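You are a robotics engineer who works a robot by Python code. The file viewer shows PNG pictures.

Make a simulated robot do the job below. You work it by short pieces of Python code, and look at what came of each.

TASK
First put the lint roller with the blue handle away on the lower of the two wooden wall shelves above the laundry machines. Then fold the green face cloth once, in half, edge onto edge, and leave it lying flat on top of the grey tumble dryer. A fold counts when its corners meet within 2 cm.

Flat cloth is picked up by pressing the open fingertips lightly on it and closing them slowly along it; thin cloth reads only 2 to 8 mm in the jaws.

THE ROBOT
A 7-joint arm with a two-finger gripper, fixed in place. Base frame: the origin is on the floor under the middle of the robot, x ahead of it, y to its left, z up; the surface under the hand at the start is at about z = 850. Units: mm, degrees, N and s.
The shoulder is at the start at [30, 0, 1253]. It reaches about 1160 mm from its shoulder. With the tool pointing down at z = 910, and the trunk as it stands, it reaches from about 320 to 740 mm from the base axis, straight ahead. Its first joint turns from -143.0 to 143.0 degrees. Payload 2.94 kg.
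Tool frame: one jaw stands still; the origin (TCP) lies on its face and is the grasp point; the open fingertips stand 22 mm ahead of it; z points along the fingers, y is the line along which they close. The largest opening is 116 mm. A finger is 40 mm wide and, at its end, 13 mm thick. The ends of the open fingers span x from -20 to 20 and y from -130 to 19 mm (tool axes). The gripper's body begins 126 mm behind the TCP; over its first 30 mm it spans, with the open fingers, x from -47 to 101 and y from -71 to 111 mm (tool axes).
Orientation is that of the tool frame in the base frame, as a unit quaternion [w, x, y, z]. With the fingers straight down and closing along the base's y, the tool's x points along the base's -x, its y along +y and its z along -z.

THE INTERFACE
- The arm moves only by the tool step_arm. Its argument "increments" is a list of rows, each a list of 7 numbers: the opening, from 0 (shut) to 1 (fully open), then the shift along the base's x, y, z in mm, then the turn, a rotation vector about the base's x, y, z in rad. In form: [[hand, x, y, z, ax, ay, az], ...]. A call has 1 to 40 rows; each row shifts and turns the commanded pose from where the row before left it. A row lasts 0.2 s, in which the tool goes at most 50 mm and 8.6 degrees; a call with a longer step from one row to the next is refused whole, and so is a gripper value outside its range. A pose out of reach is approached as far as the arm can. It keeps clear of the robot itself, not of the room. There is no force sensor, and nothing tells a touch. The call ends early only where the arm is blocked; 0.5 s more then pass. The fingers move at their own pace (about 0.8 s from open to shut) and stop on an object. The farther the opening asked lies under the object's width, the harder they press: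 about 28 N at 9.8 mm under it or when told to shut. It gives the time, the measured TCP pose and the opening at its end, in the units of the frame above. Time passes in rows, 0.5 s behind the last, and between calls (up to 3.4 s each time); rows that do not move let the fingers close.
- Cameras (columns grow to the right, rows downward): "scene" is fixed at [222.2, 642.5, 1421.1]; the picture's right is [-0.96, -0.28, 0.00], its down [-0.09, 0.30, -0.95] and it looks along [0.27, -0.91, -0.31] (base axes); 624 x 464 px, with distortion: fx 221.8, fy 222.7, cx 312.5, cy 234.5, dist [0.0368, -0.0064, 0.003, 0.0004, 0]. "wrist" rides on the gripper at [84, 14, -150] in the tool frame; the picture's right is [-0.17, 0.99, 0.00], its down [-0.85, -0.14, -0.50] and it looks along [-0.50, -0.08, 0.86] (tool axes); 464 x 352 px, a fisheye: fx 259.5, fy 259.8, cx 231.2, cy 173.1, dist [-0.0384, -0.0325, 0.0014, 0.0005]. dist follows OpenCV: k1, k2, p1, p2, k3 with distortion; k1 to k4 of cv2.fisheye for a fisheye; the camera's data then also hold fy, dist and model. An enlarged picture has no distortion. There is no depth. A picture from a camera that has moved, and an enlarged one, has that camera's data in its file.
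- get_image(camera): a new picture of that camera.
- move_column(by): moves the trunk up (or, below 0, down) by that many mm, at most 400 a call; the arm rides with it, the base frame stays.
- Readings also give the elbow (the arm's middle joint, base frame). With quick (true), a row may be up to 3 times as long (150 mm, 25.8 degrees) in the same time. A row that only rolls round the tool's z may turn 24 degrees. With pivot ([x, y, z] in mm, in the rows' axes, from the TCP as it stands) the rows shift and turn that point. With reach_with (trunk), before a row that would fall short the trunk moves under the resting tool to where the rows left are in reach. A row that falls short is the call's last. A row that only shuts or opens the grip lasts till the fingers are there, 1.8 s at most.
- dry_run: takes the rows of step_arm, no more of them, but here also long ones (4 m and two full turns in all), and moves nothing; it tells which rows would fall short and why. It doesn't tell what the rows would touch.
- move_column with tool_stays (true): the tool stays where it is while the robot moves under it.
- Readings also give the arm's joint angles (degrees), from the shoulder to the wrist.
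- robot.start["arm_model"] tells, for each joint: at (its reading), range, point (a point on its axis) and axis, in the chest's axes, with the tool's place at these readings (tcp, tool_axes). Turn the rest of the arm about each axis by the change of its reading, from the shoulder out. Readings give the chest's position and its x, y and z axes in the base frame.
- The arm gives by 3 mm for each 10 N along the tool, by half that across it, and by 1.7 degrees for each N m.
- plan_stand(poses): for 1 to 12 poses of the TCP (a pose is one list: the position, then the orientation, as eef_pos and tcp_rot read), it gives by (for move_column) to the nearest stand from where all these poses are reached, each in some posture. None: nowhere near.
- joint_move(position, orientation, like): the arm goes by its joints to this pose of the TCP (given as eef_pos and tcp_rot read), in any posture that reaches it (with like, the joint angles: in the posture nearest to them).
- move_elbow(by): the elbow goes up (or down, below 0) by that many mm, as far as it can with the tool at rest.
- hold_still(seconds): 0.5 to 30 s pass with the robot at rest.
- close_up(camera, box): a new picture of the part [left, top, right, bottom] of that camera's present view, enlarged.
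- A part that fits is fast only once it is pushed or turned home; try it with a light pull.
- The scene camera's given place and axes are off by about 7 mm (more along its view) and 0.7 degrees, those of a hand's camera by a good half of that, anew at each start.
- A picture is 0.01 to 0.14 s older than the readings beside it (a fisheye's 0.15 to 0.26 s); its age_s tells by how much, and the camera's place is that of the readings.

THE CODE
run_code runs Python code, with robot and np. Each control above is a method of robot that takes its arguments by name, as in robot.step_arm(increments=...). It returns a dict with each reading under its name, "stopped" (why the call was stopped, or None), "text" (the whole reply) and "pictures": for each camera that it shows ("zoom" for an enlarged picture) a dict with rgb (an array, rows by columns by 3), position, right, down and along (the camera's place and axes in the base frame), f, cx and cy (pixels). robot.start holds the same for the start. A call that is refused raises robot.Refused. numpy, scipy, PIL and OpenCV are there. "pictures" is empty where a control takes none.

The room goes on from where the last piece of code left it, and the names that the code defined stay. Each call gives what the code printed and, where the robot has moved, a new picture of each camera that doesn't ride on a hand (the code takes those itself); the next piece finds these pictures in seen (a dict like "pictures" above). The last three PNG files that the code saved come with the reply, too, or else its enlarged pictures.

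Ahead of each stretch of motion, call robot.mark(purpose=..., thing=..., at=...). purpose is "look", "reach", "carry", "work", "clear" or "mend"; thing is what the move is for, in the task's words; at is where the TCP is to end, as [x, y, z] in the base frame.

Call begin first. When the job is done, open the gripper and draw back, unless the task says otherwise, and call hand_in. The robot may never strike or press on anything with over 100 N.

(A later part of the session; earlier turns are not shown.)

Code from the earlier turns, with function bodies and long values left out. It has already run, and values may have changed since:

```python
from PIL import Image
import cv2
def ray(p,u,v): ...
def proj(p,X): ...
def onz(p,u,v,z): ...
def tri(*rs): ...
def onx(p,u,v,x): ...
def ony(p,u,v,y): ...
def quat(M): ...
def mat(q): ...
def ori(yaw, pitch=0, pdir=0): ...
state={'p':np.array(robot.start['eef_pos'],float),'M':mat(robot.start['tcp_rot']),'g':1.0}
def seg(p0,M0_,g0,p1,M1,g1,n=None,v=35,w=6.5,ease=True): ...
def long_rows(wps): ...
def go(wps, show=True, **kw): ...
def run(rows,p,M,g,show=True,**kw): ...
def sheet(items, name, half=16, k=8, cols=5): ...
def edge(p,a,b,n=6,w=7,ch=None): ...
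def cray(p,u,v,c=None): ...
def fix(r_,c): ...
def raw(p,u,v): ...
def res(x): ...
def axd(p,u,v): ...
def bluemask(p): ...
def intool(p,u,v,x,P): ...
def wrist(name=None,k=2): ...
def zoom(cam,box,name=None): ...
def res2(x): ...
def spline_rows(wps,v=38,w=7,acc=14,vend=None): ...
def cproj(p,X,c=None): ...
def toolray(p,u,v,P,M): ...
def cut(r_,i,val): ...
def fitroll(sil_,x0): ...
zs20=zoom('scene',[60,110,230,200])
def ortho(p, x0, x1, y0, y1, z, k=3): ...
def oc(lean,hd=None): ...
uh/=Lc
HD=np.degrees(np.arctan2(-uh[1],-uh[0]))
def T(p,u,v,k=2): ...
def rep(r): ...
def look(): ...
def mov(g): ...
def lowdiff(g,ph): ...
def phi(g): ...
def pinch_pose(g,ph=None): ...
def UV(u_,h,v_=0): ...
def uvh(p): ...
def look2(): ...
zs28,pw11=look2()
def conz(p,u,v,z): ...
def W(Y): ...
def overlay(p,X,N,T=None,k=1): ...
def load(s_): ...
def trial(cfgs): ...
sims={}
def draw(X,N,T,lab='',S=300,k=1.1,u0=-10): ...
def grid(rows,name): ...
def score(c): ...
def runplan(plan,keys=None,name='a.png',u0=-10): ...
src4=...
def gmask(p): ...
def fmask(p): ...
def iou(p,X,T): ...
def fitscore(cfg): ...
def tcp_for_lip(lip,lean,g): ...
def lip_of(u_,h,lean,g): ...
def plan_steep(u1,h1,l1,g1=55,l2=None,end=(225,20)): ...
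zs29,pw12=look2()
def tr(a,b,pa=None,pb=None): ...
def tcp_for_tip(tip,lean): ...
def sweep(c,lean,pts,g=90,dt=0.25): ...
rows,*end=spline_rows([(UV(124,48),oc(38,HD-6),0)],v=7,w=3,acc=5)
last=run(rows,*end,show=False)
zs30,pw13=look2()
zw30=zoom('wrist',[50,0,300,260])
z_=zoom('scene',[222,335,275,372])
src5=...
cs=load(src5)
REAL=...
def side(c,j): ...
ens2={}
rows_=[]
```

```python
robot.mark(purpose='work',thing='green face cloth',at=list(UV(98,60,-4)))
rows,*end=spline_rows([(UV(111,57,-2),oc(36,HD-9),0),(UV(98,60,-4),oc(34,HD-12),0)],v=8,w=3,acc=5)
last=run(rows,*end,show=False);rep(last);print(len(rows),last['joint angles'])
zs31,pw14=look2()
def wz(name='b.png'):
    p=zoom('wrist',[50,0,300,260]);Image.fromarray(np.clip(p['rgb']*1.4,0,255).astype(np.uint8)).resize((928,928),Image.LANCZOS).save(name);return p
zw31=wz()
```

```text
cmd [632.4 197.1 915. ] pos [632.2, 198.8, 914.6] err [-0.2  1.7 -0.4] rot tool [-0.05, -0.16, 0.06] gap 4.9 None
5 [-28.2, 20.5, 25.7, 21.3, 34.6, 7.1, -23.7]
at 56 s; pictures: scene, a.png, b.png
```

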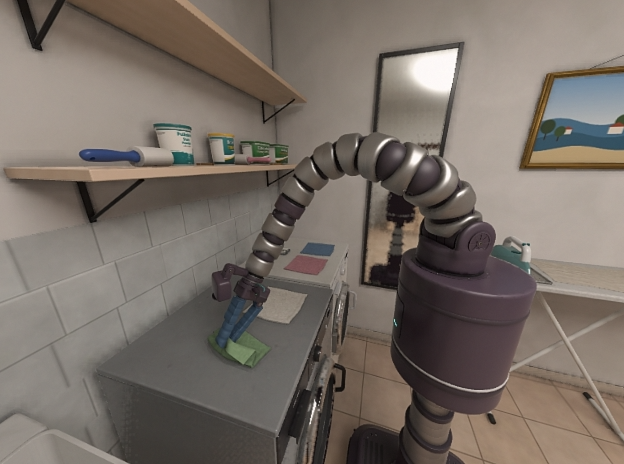

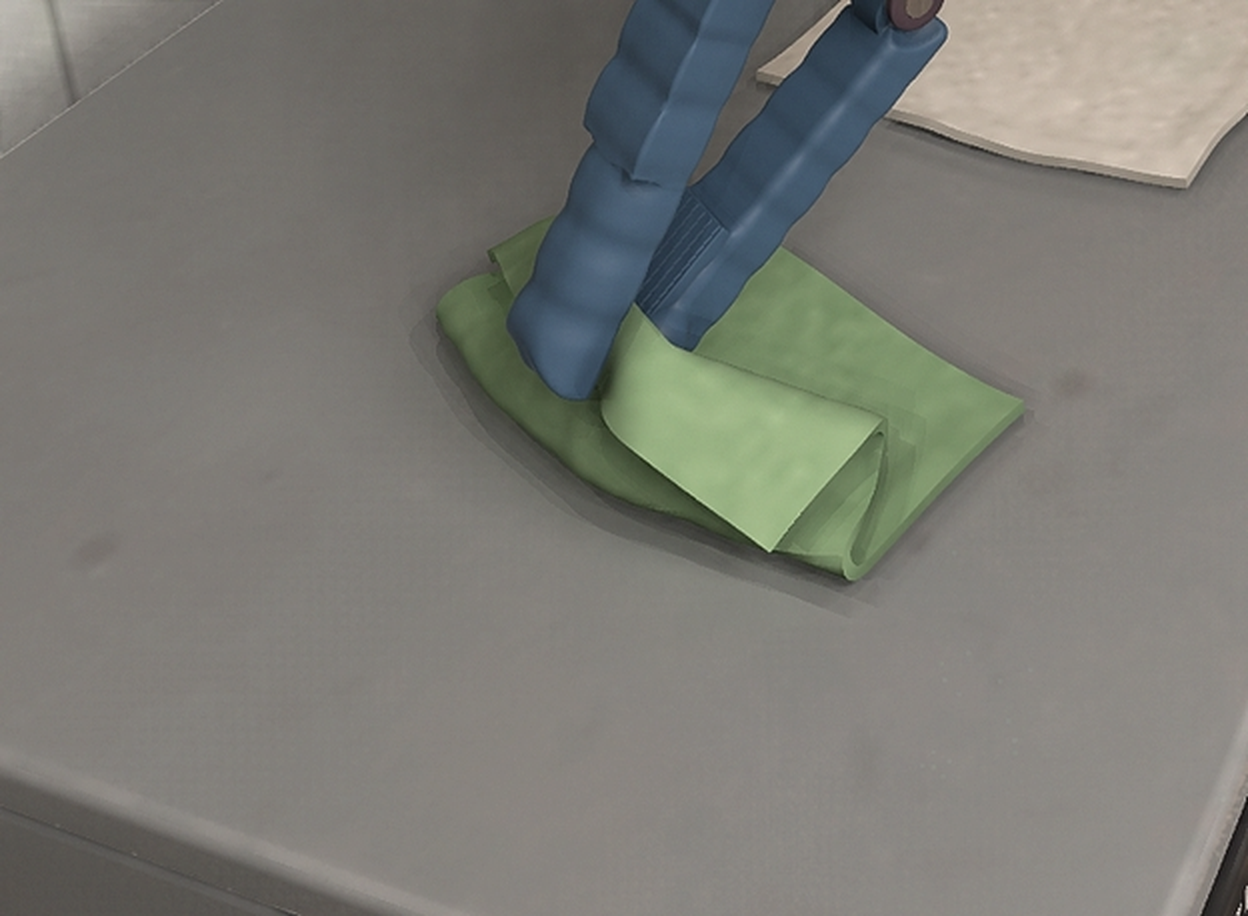

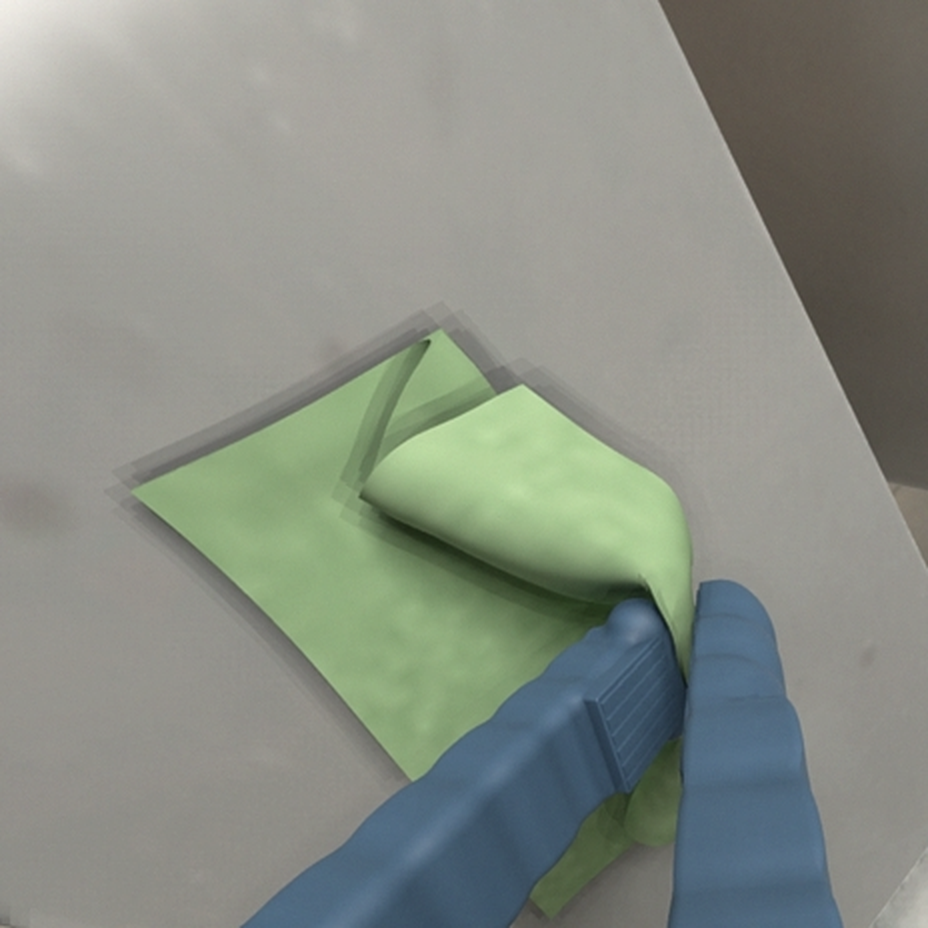

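```python
print('B',tr((770,551),(523,385),zs31,zw31),'\ncrease',tr((886,420),(361,495),zs31,zw31),'\nA',tr((1022,402),(133,491),zs31,zw31),'\nfold',tr((843,568),(441,329),zs31,zw31))
print('D',uvh(conz(zw31,549/2,918/2,859)))
for h in (5,): print('fold base',[uvh(conz(zs31,u_/2,v_/2,855+h)) for u_,v_ in [(848,580),(690,520),(600,487),(500,405),(438,318)]])
for h in (20,30,40): print(h,'C',uvh(conz(zs31,489/2,255/2,855+h)))
z_=zoom('scene',[222,338,275,372]);Image.fromarray(np.clip(z_['rgb']*1.4,0,255).astype(np.uint8)).resize((1248,916),Image.LANCZOS).save('a.png')
```

```text
B (array([ 93.4, -87.4,  15.4]), [1.4, 1.4]) 
crease (array([145.7, -81.8,  19.7]), [1.1, 1.1]) 
A (array([ 185.5, -102.2,    5.6]), [0.5, 0.5]) 
fold (array([ 104.8, -106.5,   10.2]), [1.2, 1.2])
D [189.7  91.6   4. ]
fold base [array([ 104.9, -106.1,    5. ]), array([ 91.8, -47.4,   5. ]), array([ 83.7, -12.7,   5. ]), array([85.7, 44.7,  5. ]), array([96.8, 98.6,  5. ])]
20 C [116.6  94.6  20. ]
30 C [110.7  83.2  30. ]
40 C [104.8  71.8  40. ]
at 56 s; pictures: a.png
```

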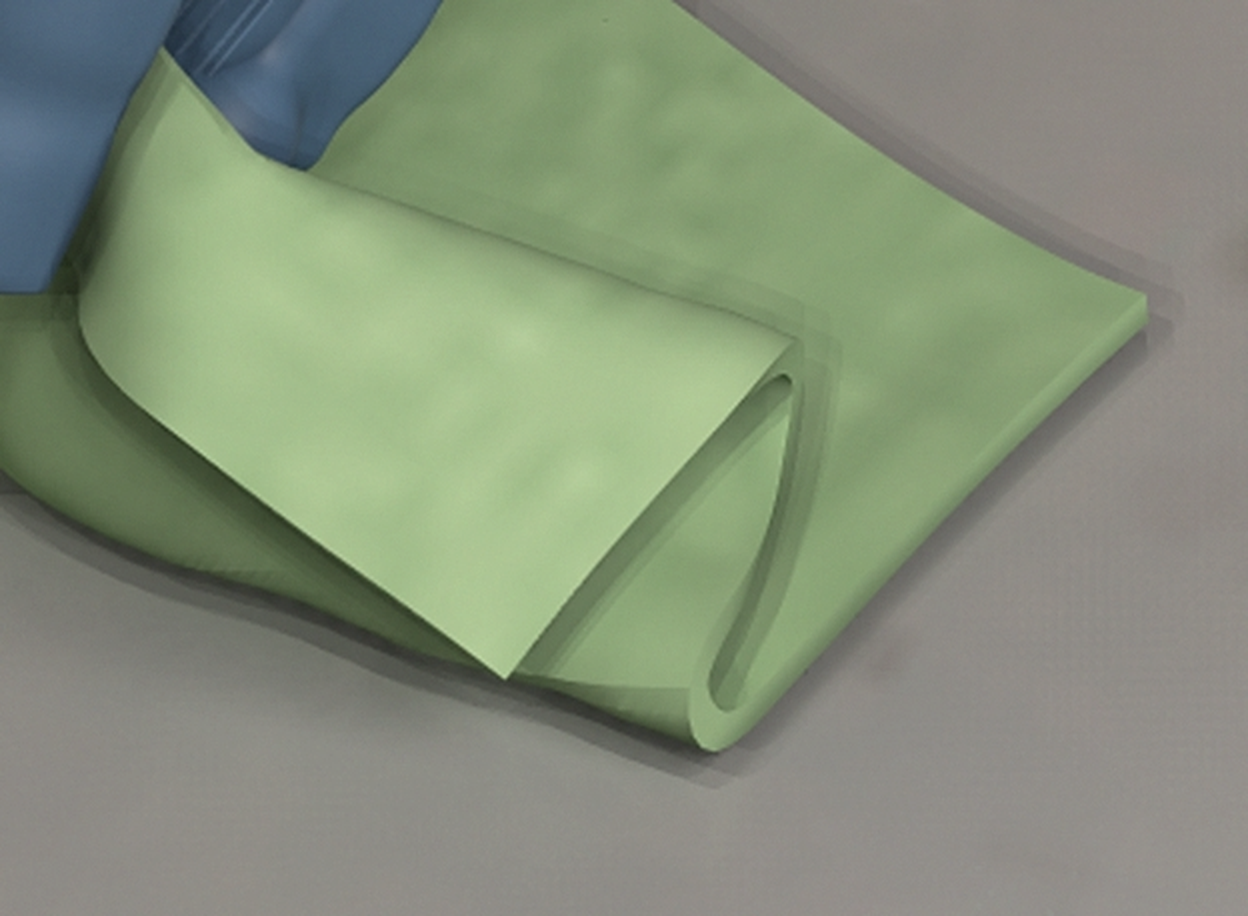

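```python
robot.mark(purpose='mend',thing='green face cloth',at=list(UV(66,72,-2)))
rows,*end=spline_rows([(UV(82,76,-4),oc(30,HD-9),0),(UV(66,72,-2),oc(27,HD-6),0)],v=9,w=3,acc=5)
last=run(rows,*end,show=False);rep(last);print(len(rows),last['joint angles'])
zs32,pw15=look2()
zw32=wz()
```

```text
cmd [643.8 227.  927. ] pos [645.2, 226.9, 927.4] err [ 1.4 -0.1  0.4] rot tool [0.04, -0.24, -0.03] gap 4.9 None
6 [-20.8, 21.4, 11.3, 19.8, 33.5, 9.3, -6.3]
at 59 s; pictures: scene, a.png, b.png
```

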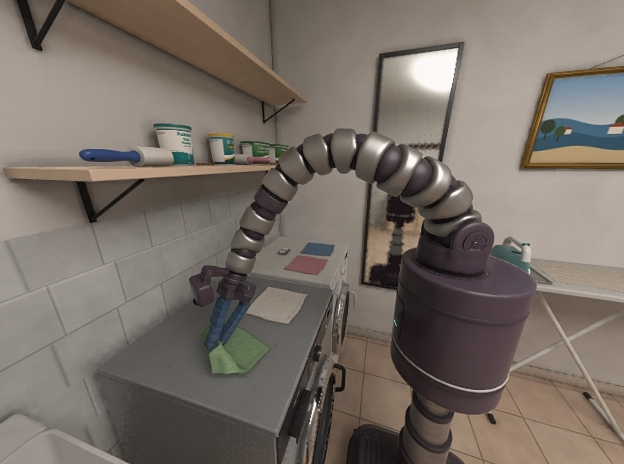

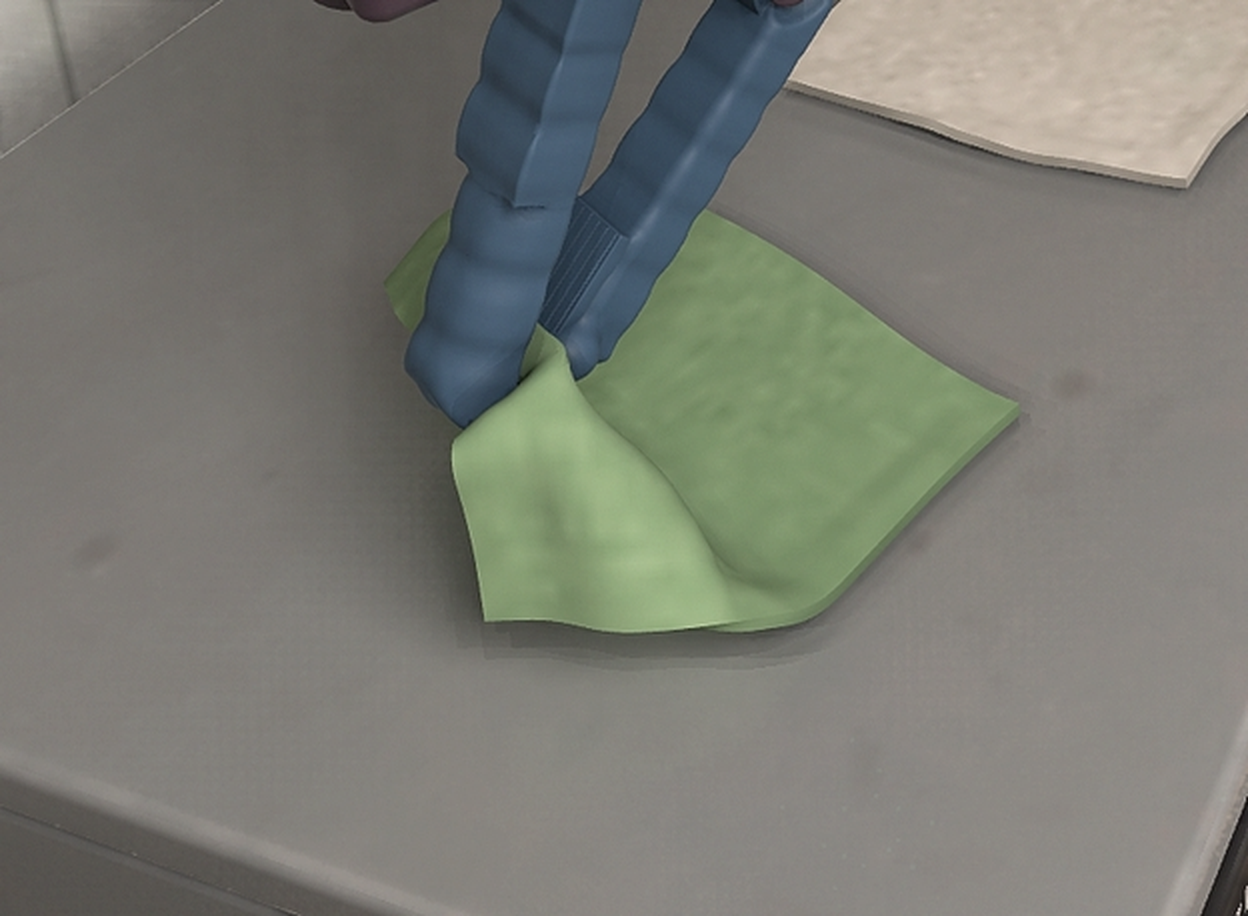

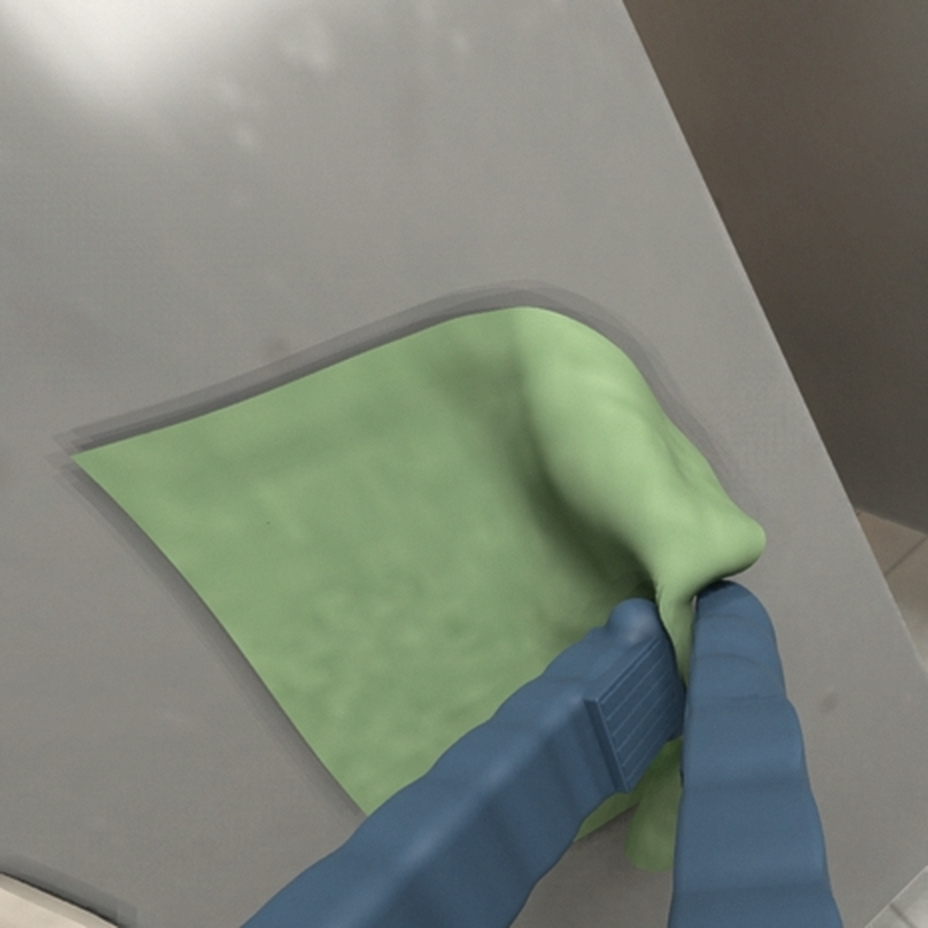

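```python
print('A',uvh(conz(zs32,1018/2,404/2,859)),uvh(conz(zw32,73/2,455/2,859)),[uvh(conz(zs32,a/2,b/2,856)) for a,b in [(815,615),(750,632)]])
robot.mark(purpose='work',thing='green face cloth',at=list(UV(155,30)))
rows,*end=spline_rows([(UV(96,71,-2),oc(33,HD-4),0),(UV(122,60,-2),oc(39,HD-3),0),(UV(140,44,-2),oc(44,HD-2),0)],v=14,w=4,acc=6)
print(robot.dry_run(increments=rows)['text'])
last=run(rows,*end,show=False);rep(last);print(len(rows),last['joint angles'])
zs33,pw16=look2()
zw33=wz()
```

```text
A [ 184.8 -100.2    4. ] [ 185.4 -100.6    4. ] [array([  93. , -104.3,    1. ]), array([ 78.1, -92.5,   1. ])]
every row is in reach
cmd [621.9 156.4 899. ] pos [619.9, 158.1, 897.3] err [-2.   1.7 -1.7] rot tool [0.02, -0.26, 0.17] gap 4.4 None
8 [-26.8, 23.4, 30.9, 18.4, 38.4, 14.5, -44.8]
at 61 s; pictures: scene, a.png, b.png
```

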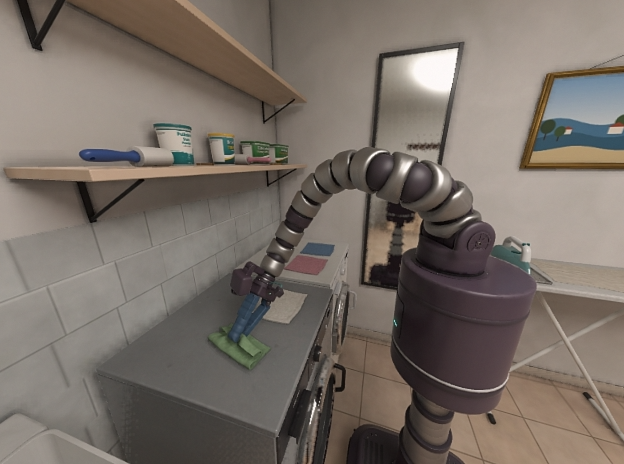

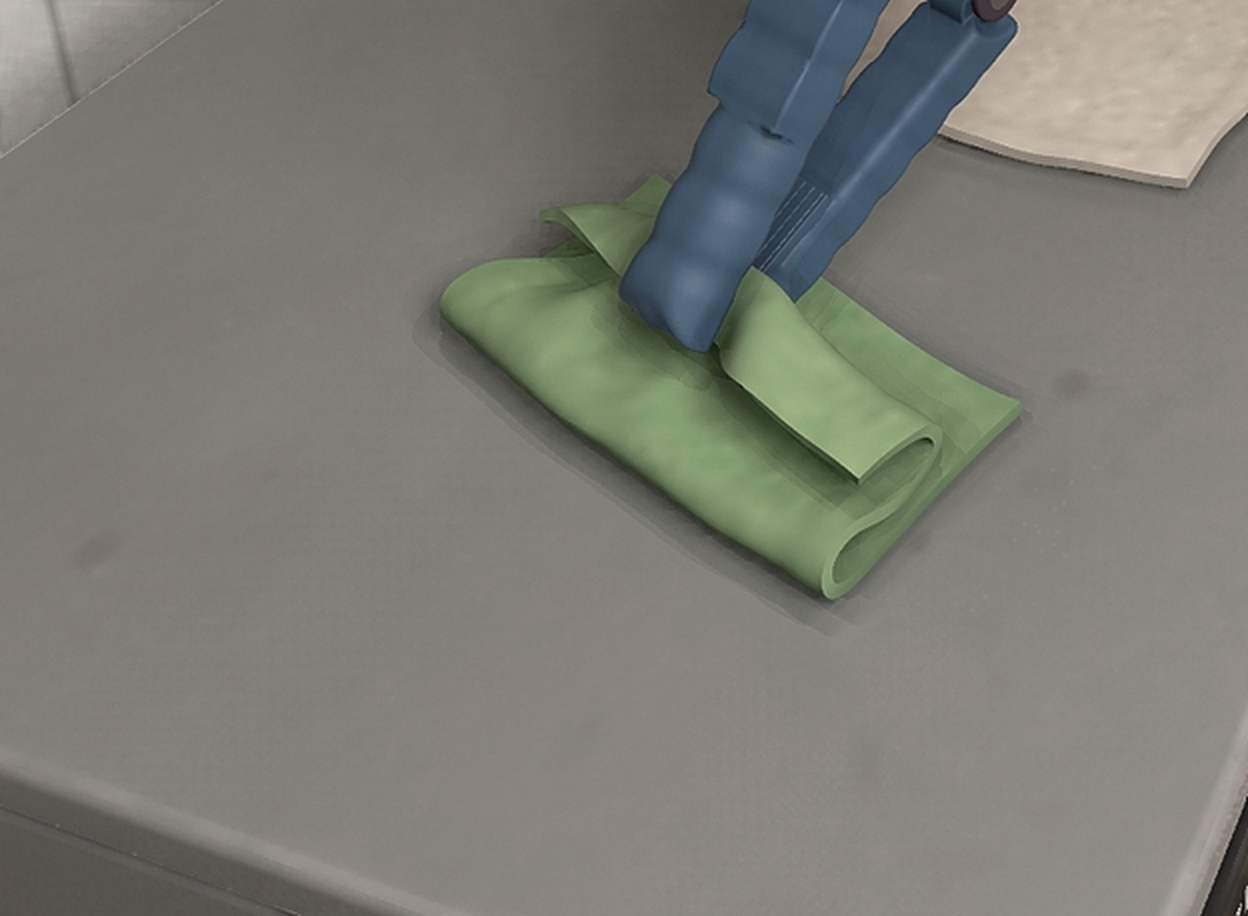

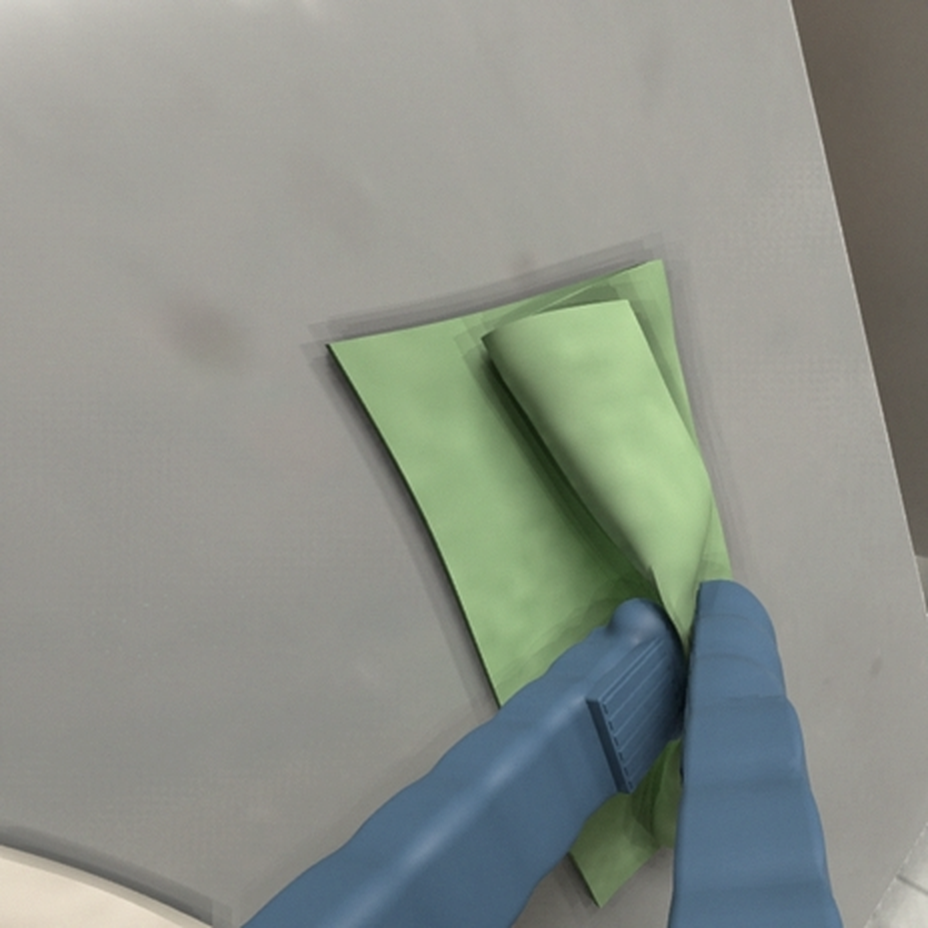

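```python
print('B',tr((857,478),(627,299),zs33,zw33),'\ncrease',tr((941,433),(483,338),zs33,zw33),'\nA',tr((1021,402),(330,344),zs33,zw33),'\nfold',tr((822,575),(661,260),zs33,zw33))
print('D',tr((656,175),(598,905),zs33,zw33),uvh(conz(zw33,598/2,905/2,859)),uvh(conz(zs33,656/2,175/2,859)))
for h in (5,): print('fold base',[uvh(conz(zs33,u_/2,v_/2,855+h)) for u_,v_ in [(828,598),(700,517),(600,445),(520,383),(442,312)]])
for h in (20,30,40): print(h,'C',uvh(conz(zs33,540/2,212/2,855+h)))
z_=zoom('scene',[225,335,275,372]);Image.fromarray(np.clip(z_['rgb']*1.4,0,255).astype(np.uint8)).resize((1248,916),Image.LANCZOS).save('a.png')
print(uvh(last['eef_pos']))
```

```text
B (array([121.6, -95.9,  24. ]), [1.5, 1.5]) 
crease (array([157. , -94.6,  11.6]), [1.1, 1.1]) 
A (array([187.3, -99.8,   2.6]), [0.5, 0.5]) 
fold (array([  98.1, -104.6,   12. ]), [1.1, 1.1])
D (array([189.5,  98.3,   0.8]), [2.1, 2.1]) [190.5  91.6   4. ] [188.3  97.9   4. ]
fold base [array([  97.1, -106. ,    5. ]), array([ 94.3, -49.1,   5. ]), array([94.2,  1.9,  5. ]), array([95.2, 47.6,  5. ]), array([ 99.2, 100.1,   5. ])]
20 C [140.3  99.   20. ]
30 C [134.   87.5  30. ]
40 C [127.6  76.   40. ]
[138.9  -4.4  42.3]
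at 61 s; pictures: a.png
```

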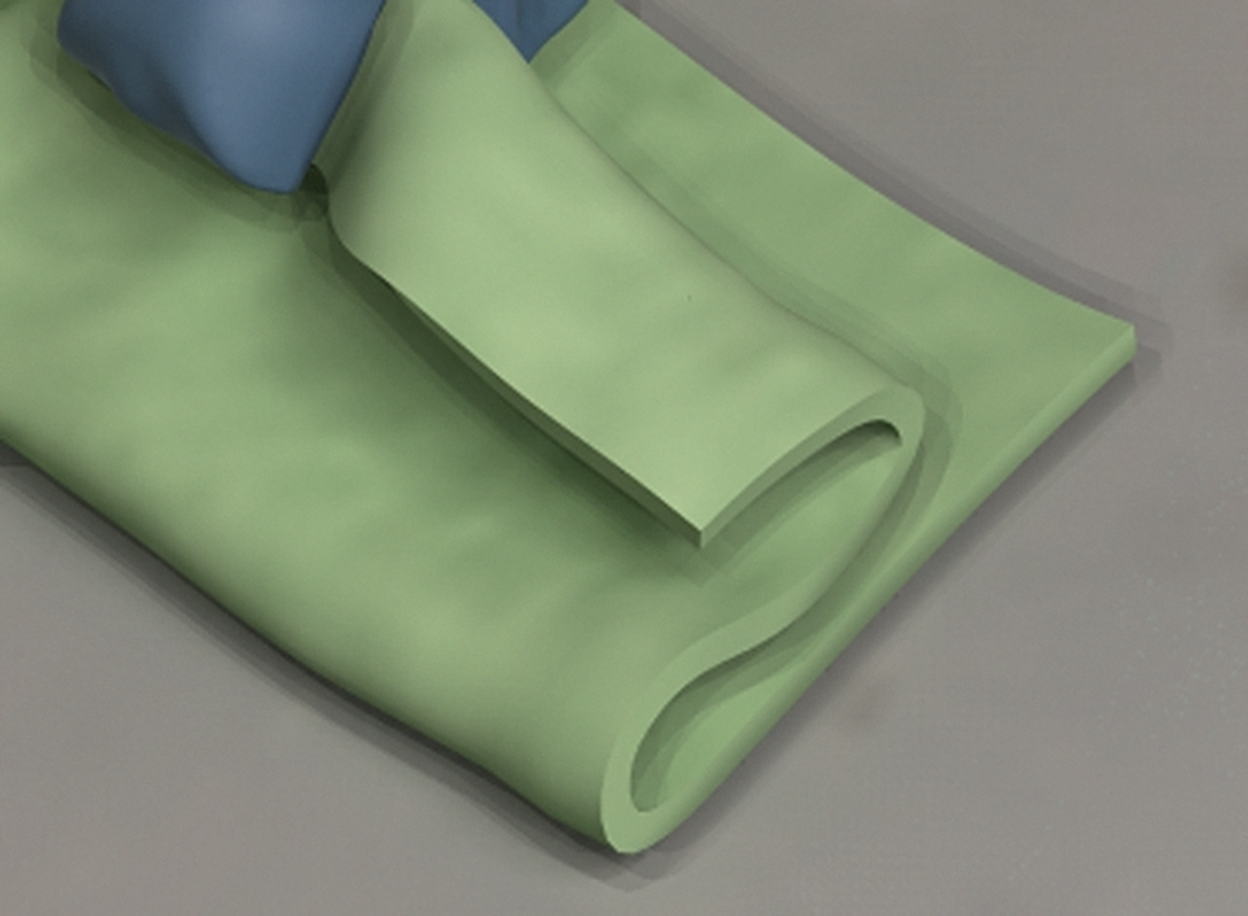

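```python
def lip_pose(u_,h,lean,g,v_=-2,hd=None):
    M=oc(lean,hd);return UV(u_,h,v_)-M@mov(g),M,g/116.
def tip_pose(u_,h,lean,g,v_=-2,hd=None):
    M=oc(lean,hd);return UV(u_,h,v_)-M@np.array([0,0,18.]),M,g/116.
print('lip now',uvh(state['p']+state['M']@mov(4.4)),'tip',uvh(state['p']+state['M']@np.array([0,0,18.])))
w1=lip_pose(156,37,38,24);w2=lip_pose(176,40,24,54);w3=tip_pose(110,56,10,80)
for w_ in (w1,w2,w3): print(uvh(w_[0]+w_[1]@np.array([0,0,18.])),uvh(w_[0]+w_[1]@mov(w_[2]*116)))
robot.mark(purpose='clear',thing='green face cloth',at=list(w3[0]))
last=go([w1+(dict(n=2),),w2+(dict(n=2),),w3+(dict(n=2),)],show=False);rep(last)
zs34,pw17=look2()
zw34=wz()
```

```text
lip now [150.3  -2.4  35.4] tip [127.5  -1.6  31.1]
[121.2  -2.   46. ] [156.  -2.  37.]
[113.1  -2.   53.6] [176.  -2.  40.]
[110.  -2.  56.] [200.8  -2.   58.2]
cmd [629.9 182.  928.7] pos [627.5, 183.0, 928.0] err [-2.4  1.  -0.7] rot tool [0.0, -0.12, 0.09] gap 80.2 None
at 63 s; pictures: scene, a.png, b.png
```

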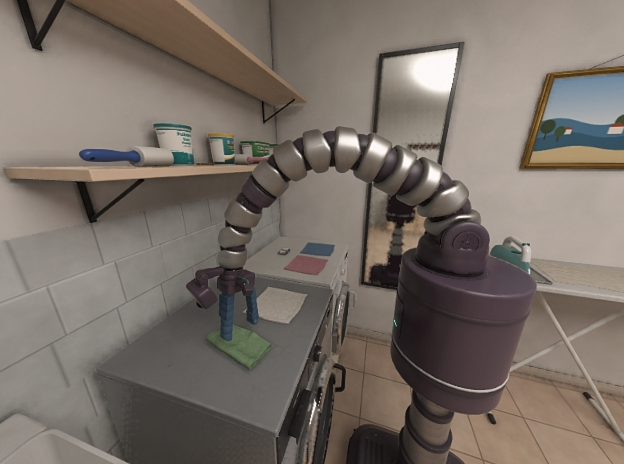

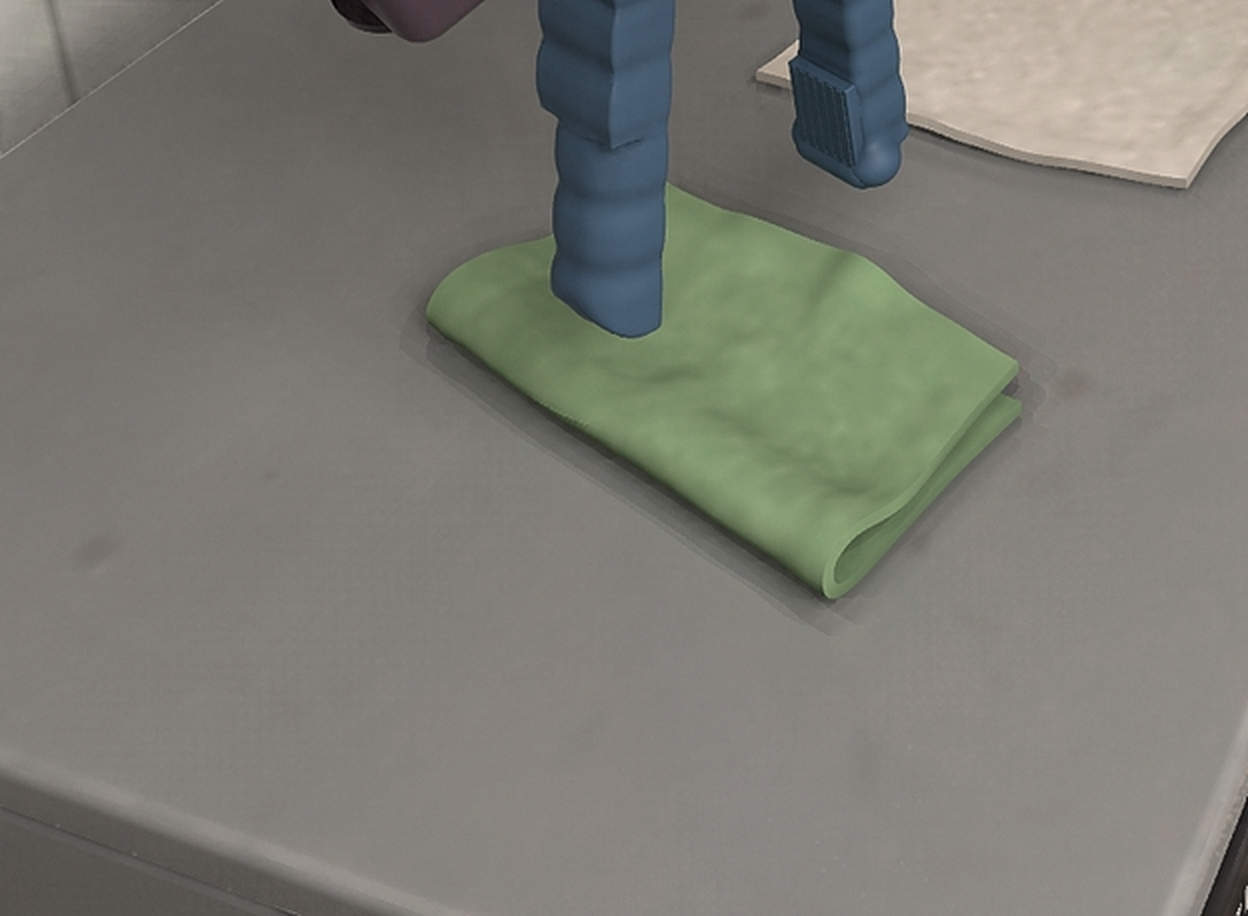

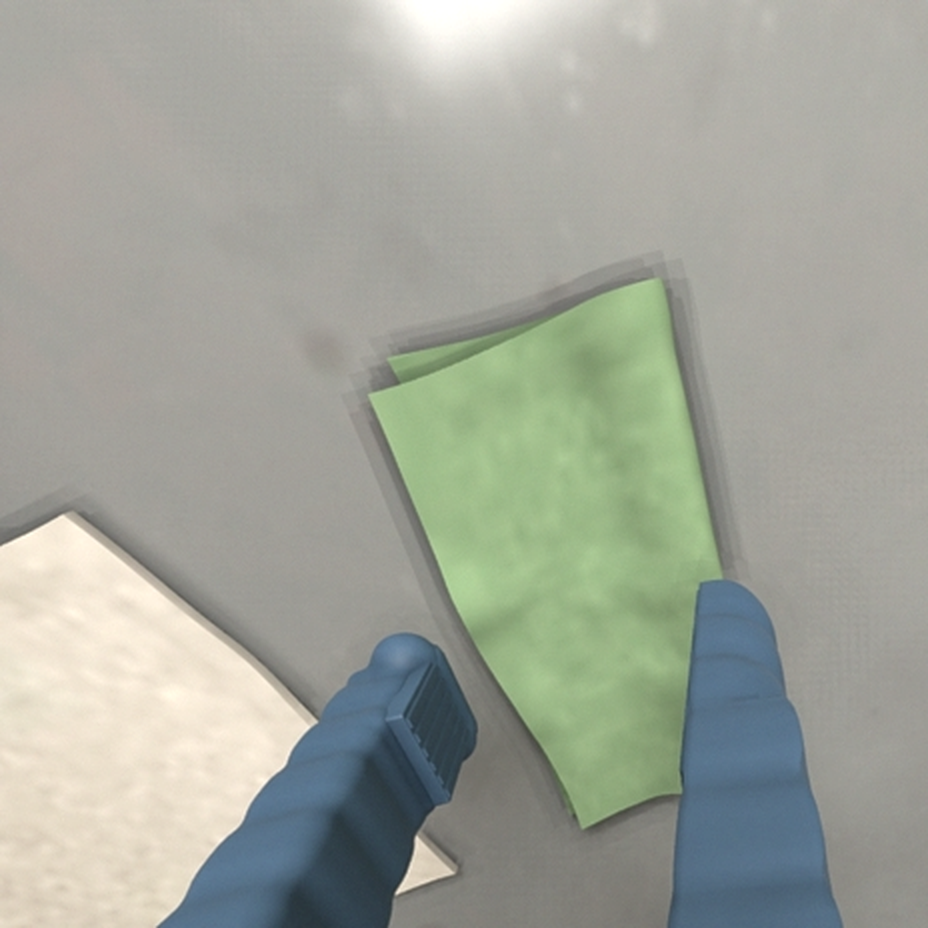

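```python
za=zoom('scene',[240,330,280,360]);zb=zoom('wrist',[120,55,200,135]);zc=zoom('wrist',[160,190,230,260])
for p_,n_,sz in ((za,'a.png',(1248,916)),(zb,'b.png',(928,928)),(zc,'c.png',(928,928))):
    Image.fromarray(np.clip(p_['rgb']*1.4,0,255).astype(np.uint8)).resize(sz,Image.LANCZOS).save(n_)
print('B',tr((1017,364),(369,395),zs34,zw34),'A',tr((1021,402),(388,358),zs34,zw34))
print('C',uvh(conz(zw34,583/2,828/2,863)),'ripple',tr((866,257),(455,603),zs34,zw34))
```

```text
B (array([194.7, -91. ,   8.5]), [0.5, 0.5]) A (array([ 186.7, -100. ,    3.4]), [0.2, 0.2])
C [185.  103.9   8. ] ripple (array([189.9, -24.4,  24.8]), [1.5, 1.5])
at 63 s; pictures: a.png, b.png, c.png
```

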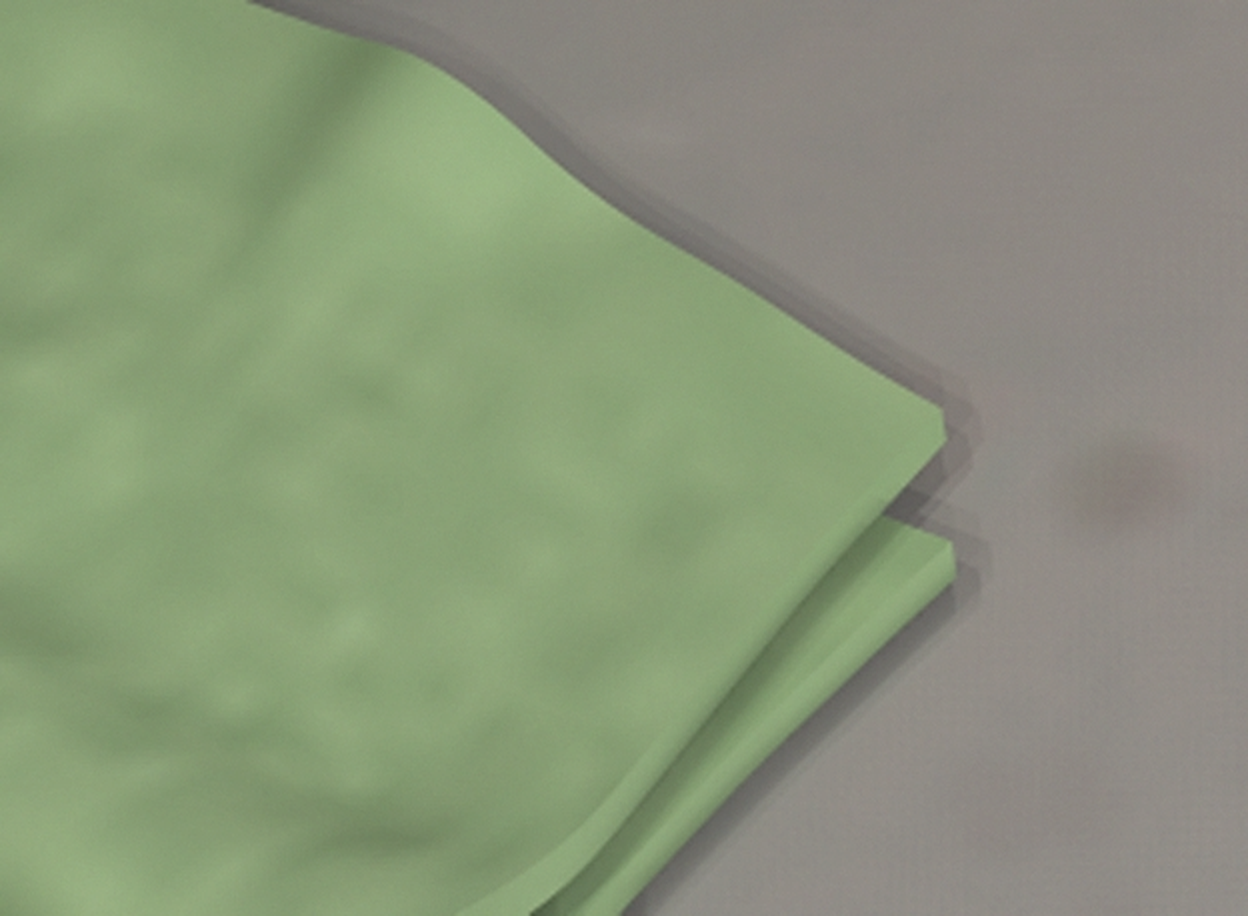

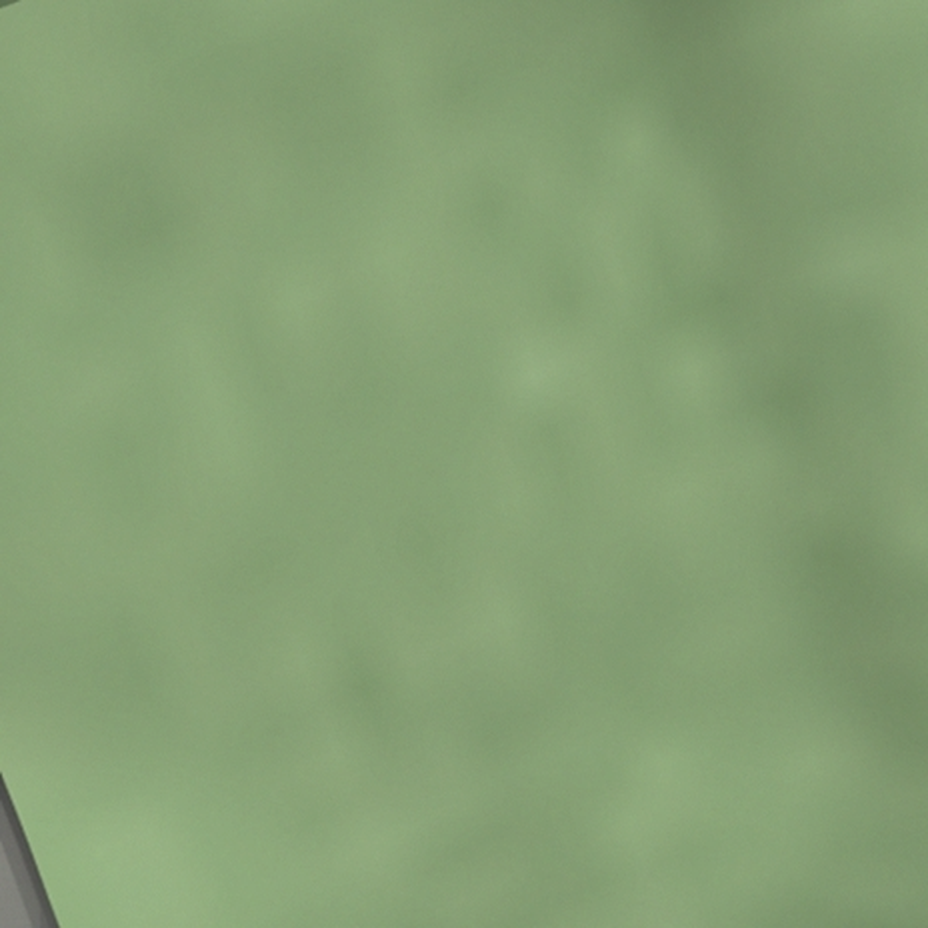

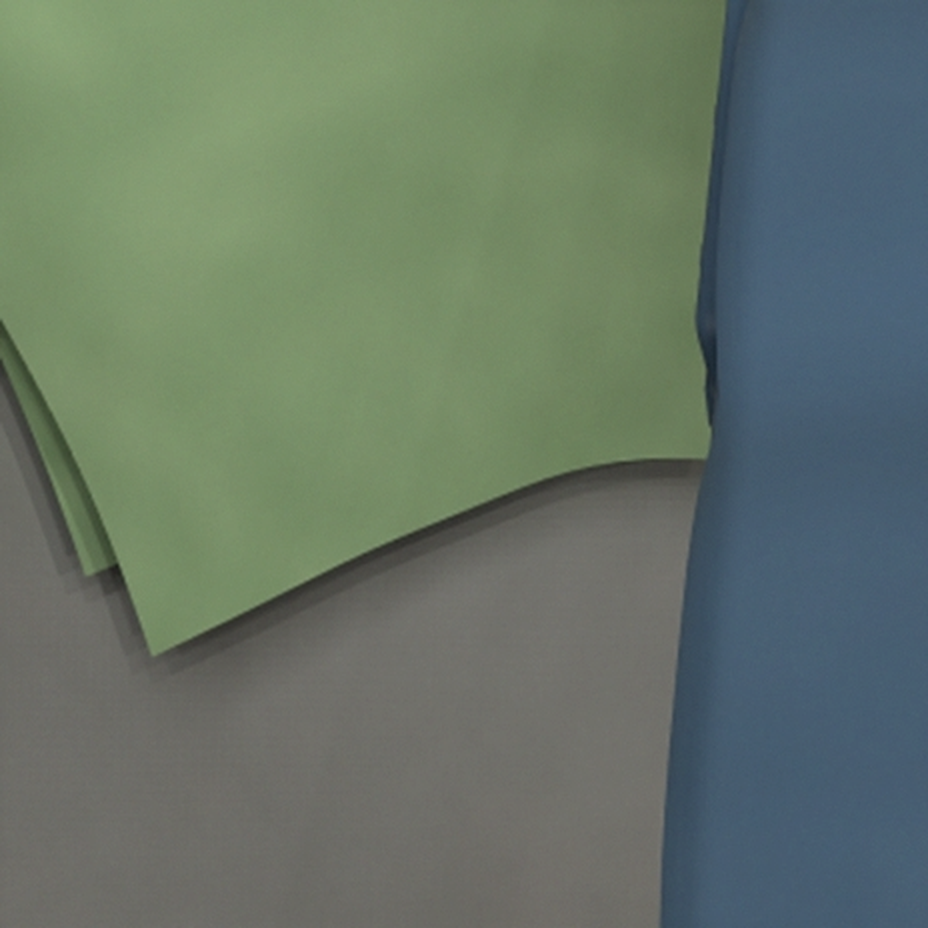

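```python
print('C',uvh(conz(zc,154/2,655/2,863)),'D',uvh(conz(zc,87/2,575/2,859)))
def contour(p):
    m=gmask(p).astype(np.uint8);m=cv2.morphologyEx(m,cv2.MORPH_OPEN,np.ones((3,3)))
    return max(cv2.findContours(m,cv2.RETR_EXTERNAL,cv2.CHAIN_APPROX_NONE)[0],key=len)[:,0].astype(float)
c1=contour(zs34);c1=c1[(c1[:,0]>340)&(c1[:,0]<505)&(c1[:,1]<(c1[:,0]-340)*0.55+110)]
c2=contour(zw34);c2=c2[(c2[:,1]>199)&(c2[:,1]<400)&(c2[:,0]<190+(c2[:,1]-199)*0.5+10)]
r2=[cray(zw34,*q) for q in c2]
for q in c1[np.argsort(c1[:,0])][::10]:
    r1=cray(zs34,*q);best=min((tri(r1,r_) for r_ in r2),key=lambda x:x[1][0]+1e-3*abs(x[0][2]-865))
    print(q,uvh(best[0]),best[1][0])
ortho(zw34,490,780,40,250,864,k=3).save('a.png')
```

```text
C [185.7 104.1   8. ] D [189.7  96.8   4. ]
[341.  99.] [188.8  83.7  -0.5] 0.1
[351. 102.] [187.3  68.6   4.8] 0.0
[361. 106.] [188.7  58.6   4.9] 0.0
[371. 108.] [187.9  44.9  10.1] 0.2
[381. 112.] [190.3  36.5   8.8] 0.3
[391. 115.] [191.5  27.1   9.7] 0.1
[401. 119.] [193.2  17.9   9.3] 0.0
[411. 123.] [194.    7.7  10. ] 0.0
[421. 127.] [195.1  -1.9  10.4] 0.0
[431. 129.] [194.7 -13.2  14.4] 0.2
[441. 136.] [196.6 -21.2  10.7] 0.1
[451. 145.] [197.5 -30.4   6.7] 0.1
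[461. 153.] [198.  -39.7   3.9] 0.1
[471. 159.] [197.1 -51.    5.1] 0.1
[481. 164.] [196.1 -62.4   7.5] 0.0
[491. 171.] [195.6 -72.7   7.2] 0.0
[499. 195.] [208.6 -64.4 -29.1] 0.1
[503. 199.] [209. -68. -31.] 0.2
at 63 s; pictures: a.png
```

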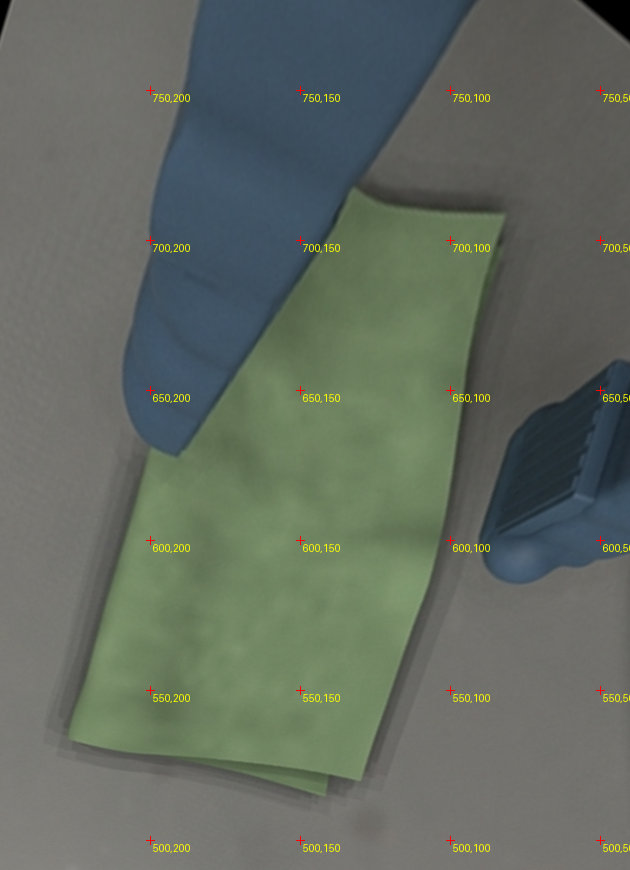

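```python
pe=np.array([545,160,1090.])
robot.mark(purpose='clear',thing='green face cloth',at=list(pe))
rows,*end=spline_rows([(state['p']+[-15,-4,60],oc(7),0.9),(pe,oc(0),1.0)],v=36,acc=14)
d=robot.dry_run(increments=rows)['text'];print(d)
if d.startswith('every'): last=run(rows,*end)
zs40=zoom('scene',[185,270,325,385],'a.png')
zs41=zoom('scene',[60,110,230,200],'b.png')
pw20=wrist('c.png')
print(np.abs(cv2.GaussianBlur(zs41['rgb'],(0,0),2).astype(int)-cv2.GaussianBlur(zs20['rgb'],(0,0),2))[210:290,60:420].mean())
```

```text
every row is in reach
8 rows; clock: 65.5 | eef_pos: [545.1, 159.3, 1087.6] | tcp_rot: [0.001, 0.148, 0.989, 0.0] | finger_gap: 113.8 | joint angles: [-7.9, 12.9, -9.7, 21.2, 18.0, 18.6, 27.1] | elbow: [376.4, 127.8, 1544.3] | joints allow a turn about the tool's z of: [150.0, -220.0] | trunk travel left (down, up): [-332.0, 158.0] | chest position: [3.0, 0.2, 1237.6] | chest axes: [[1.0, 0.0, -0.0018], [0.0, 1.0, -0.0006], [0.0018, 0.0006, 1.0]] 
 stopped None err [ 0.1 -0.7 -2.4] [-0.  -0.1  0.2]
15.932372685185186
at 66 s; pictures: scene, a.png, b.png, c.png
```

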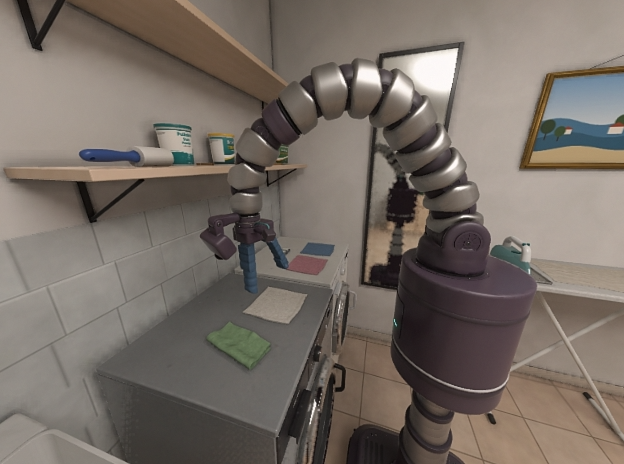

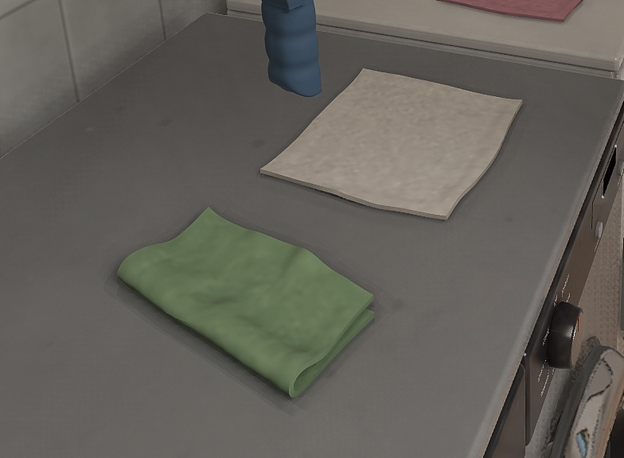

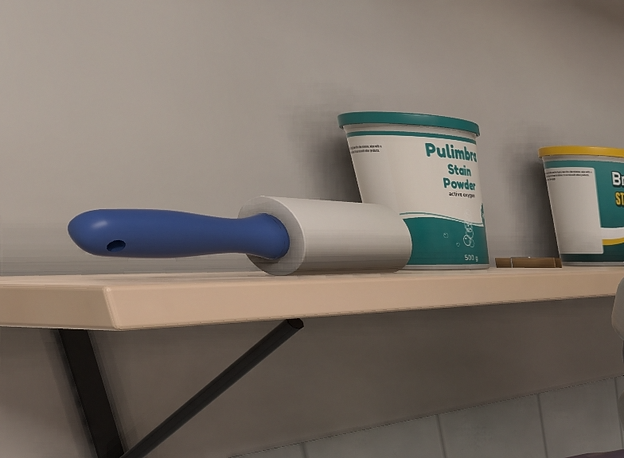

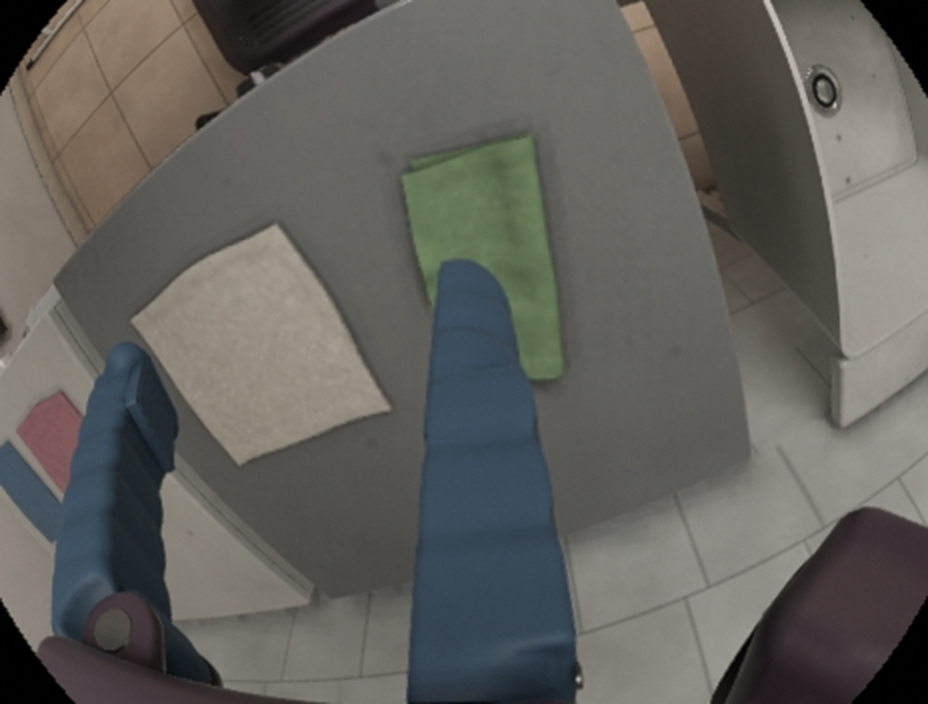

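Request:
hand_in()

```text
Handed in.
```

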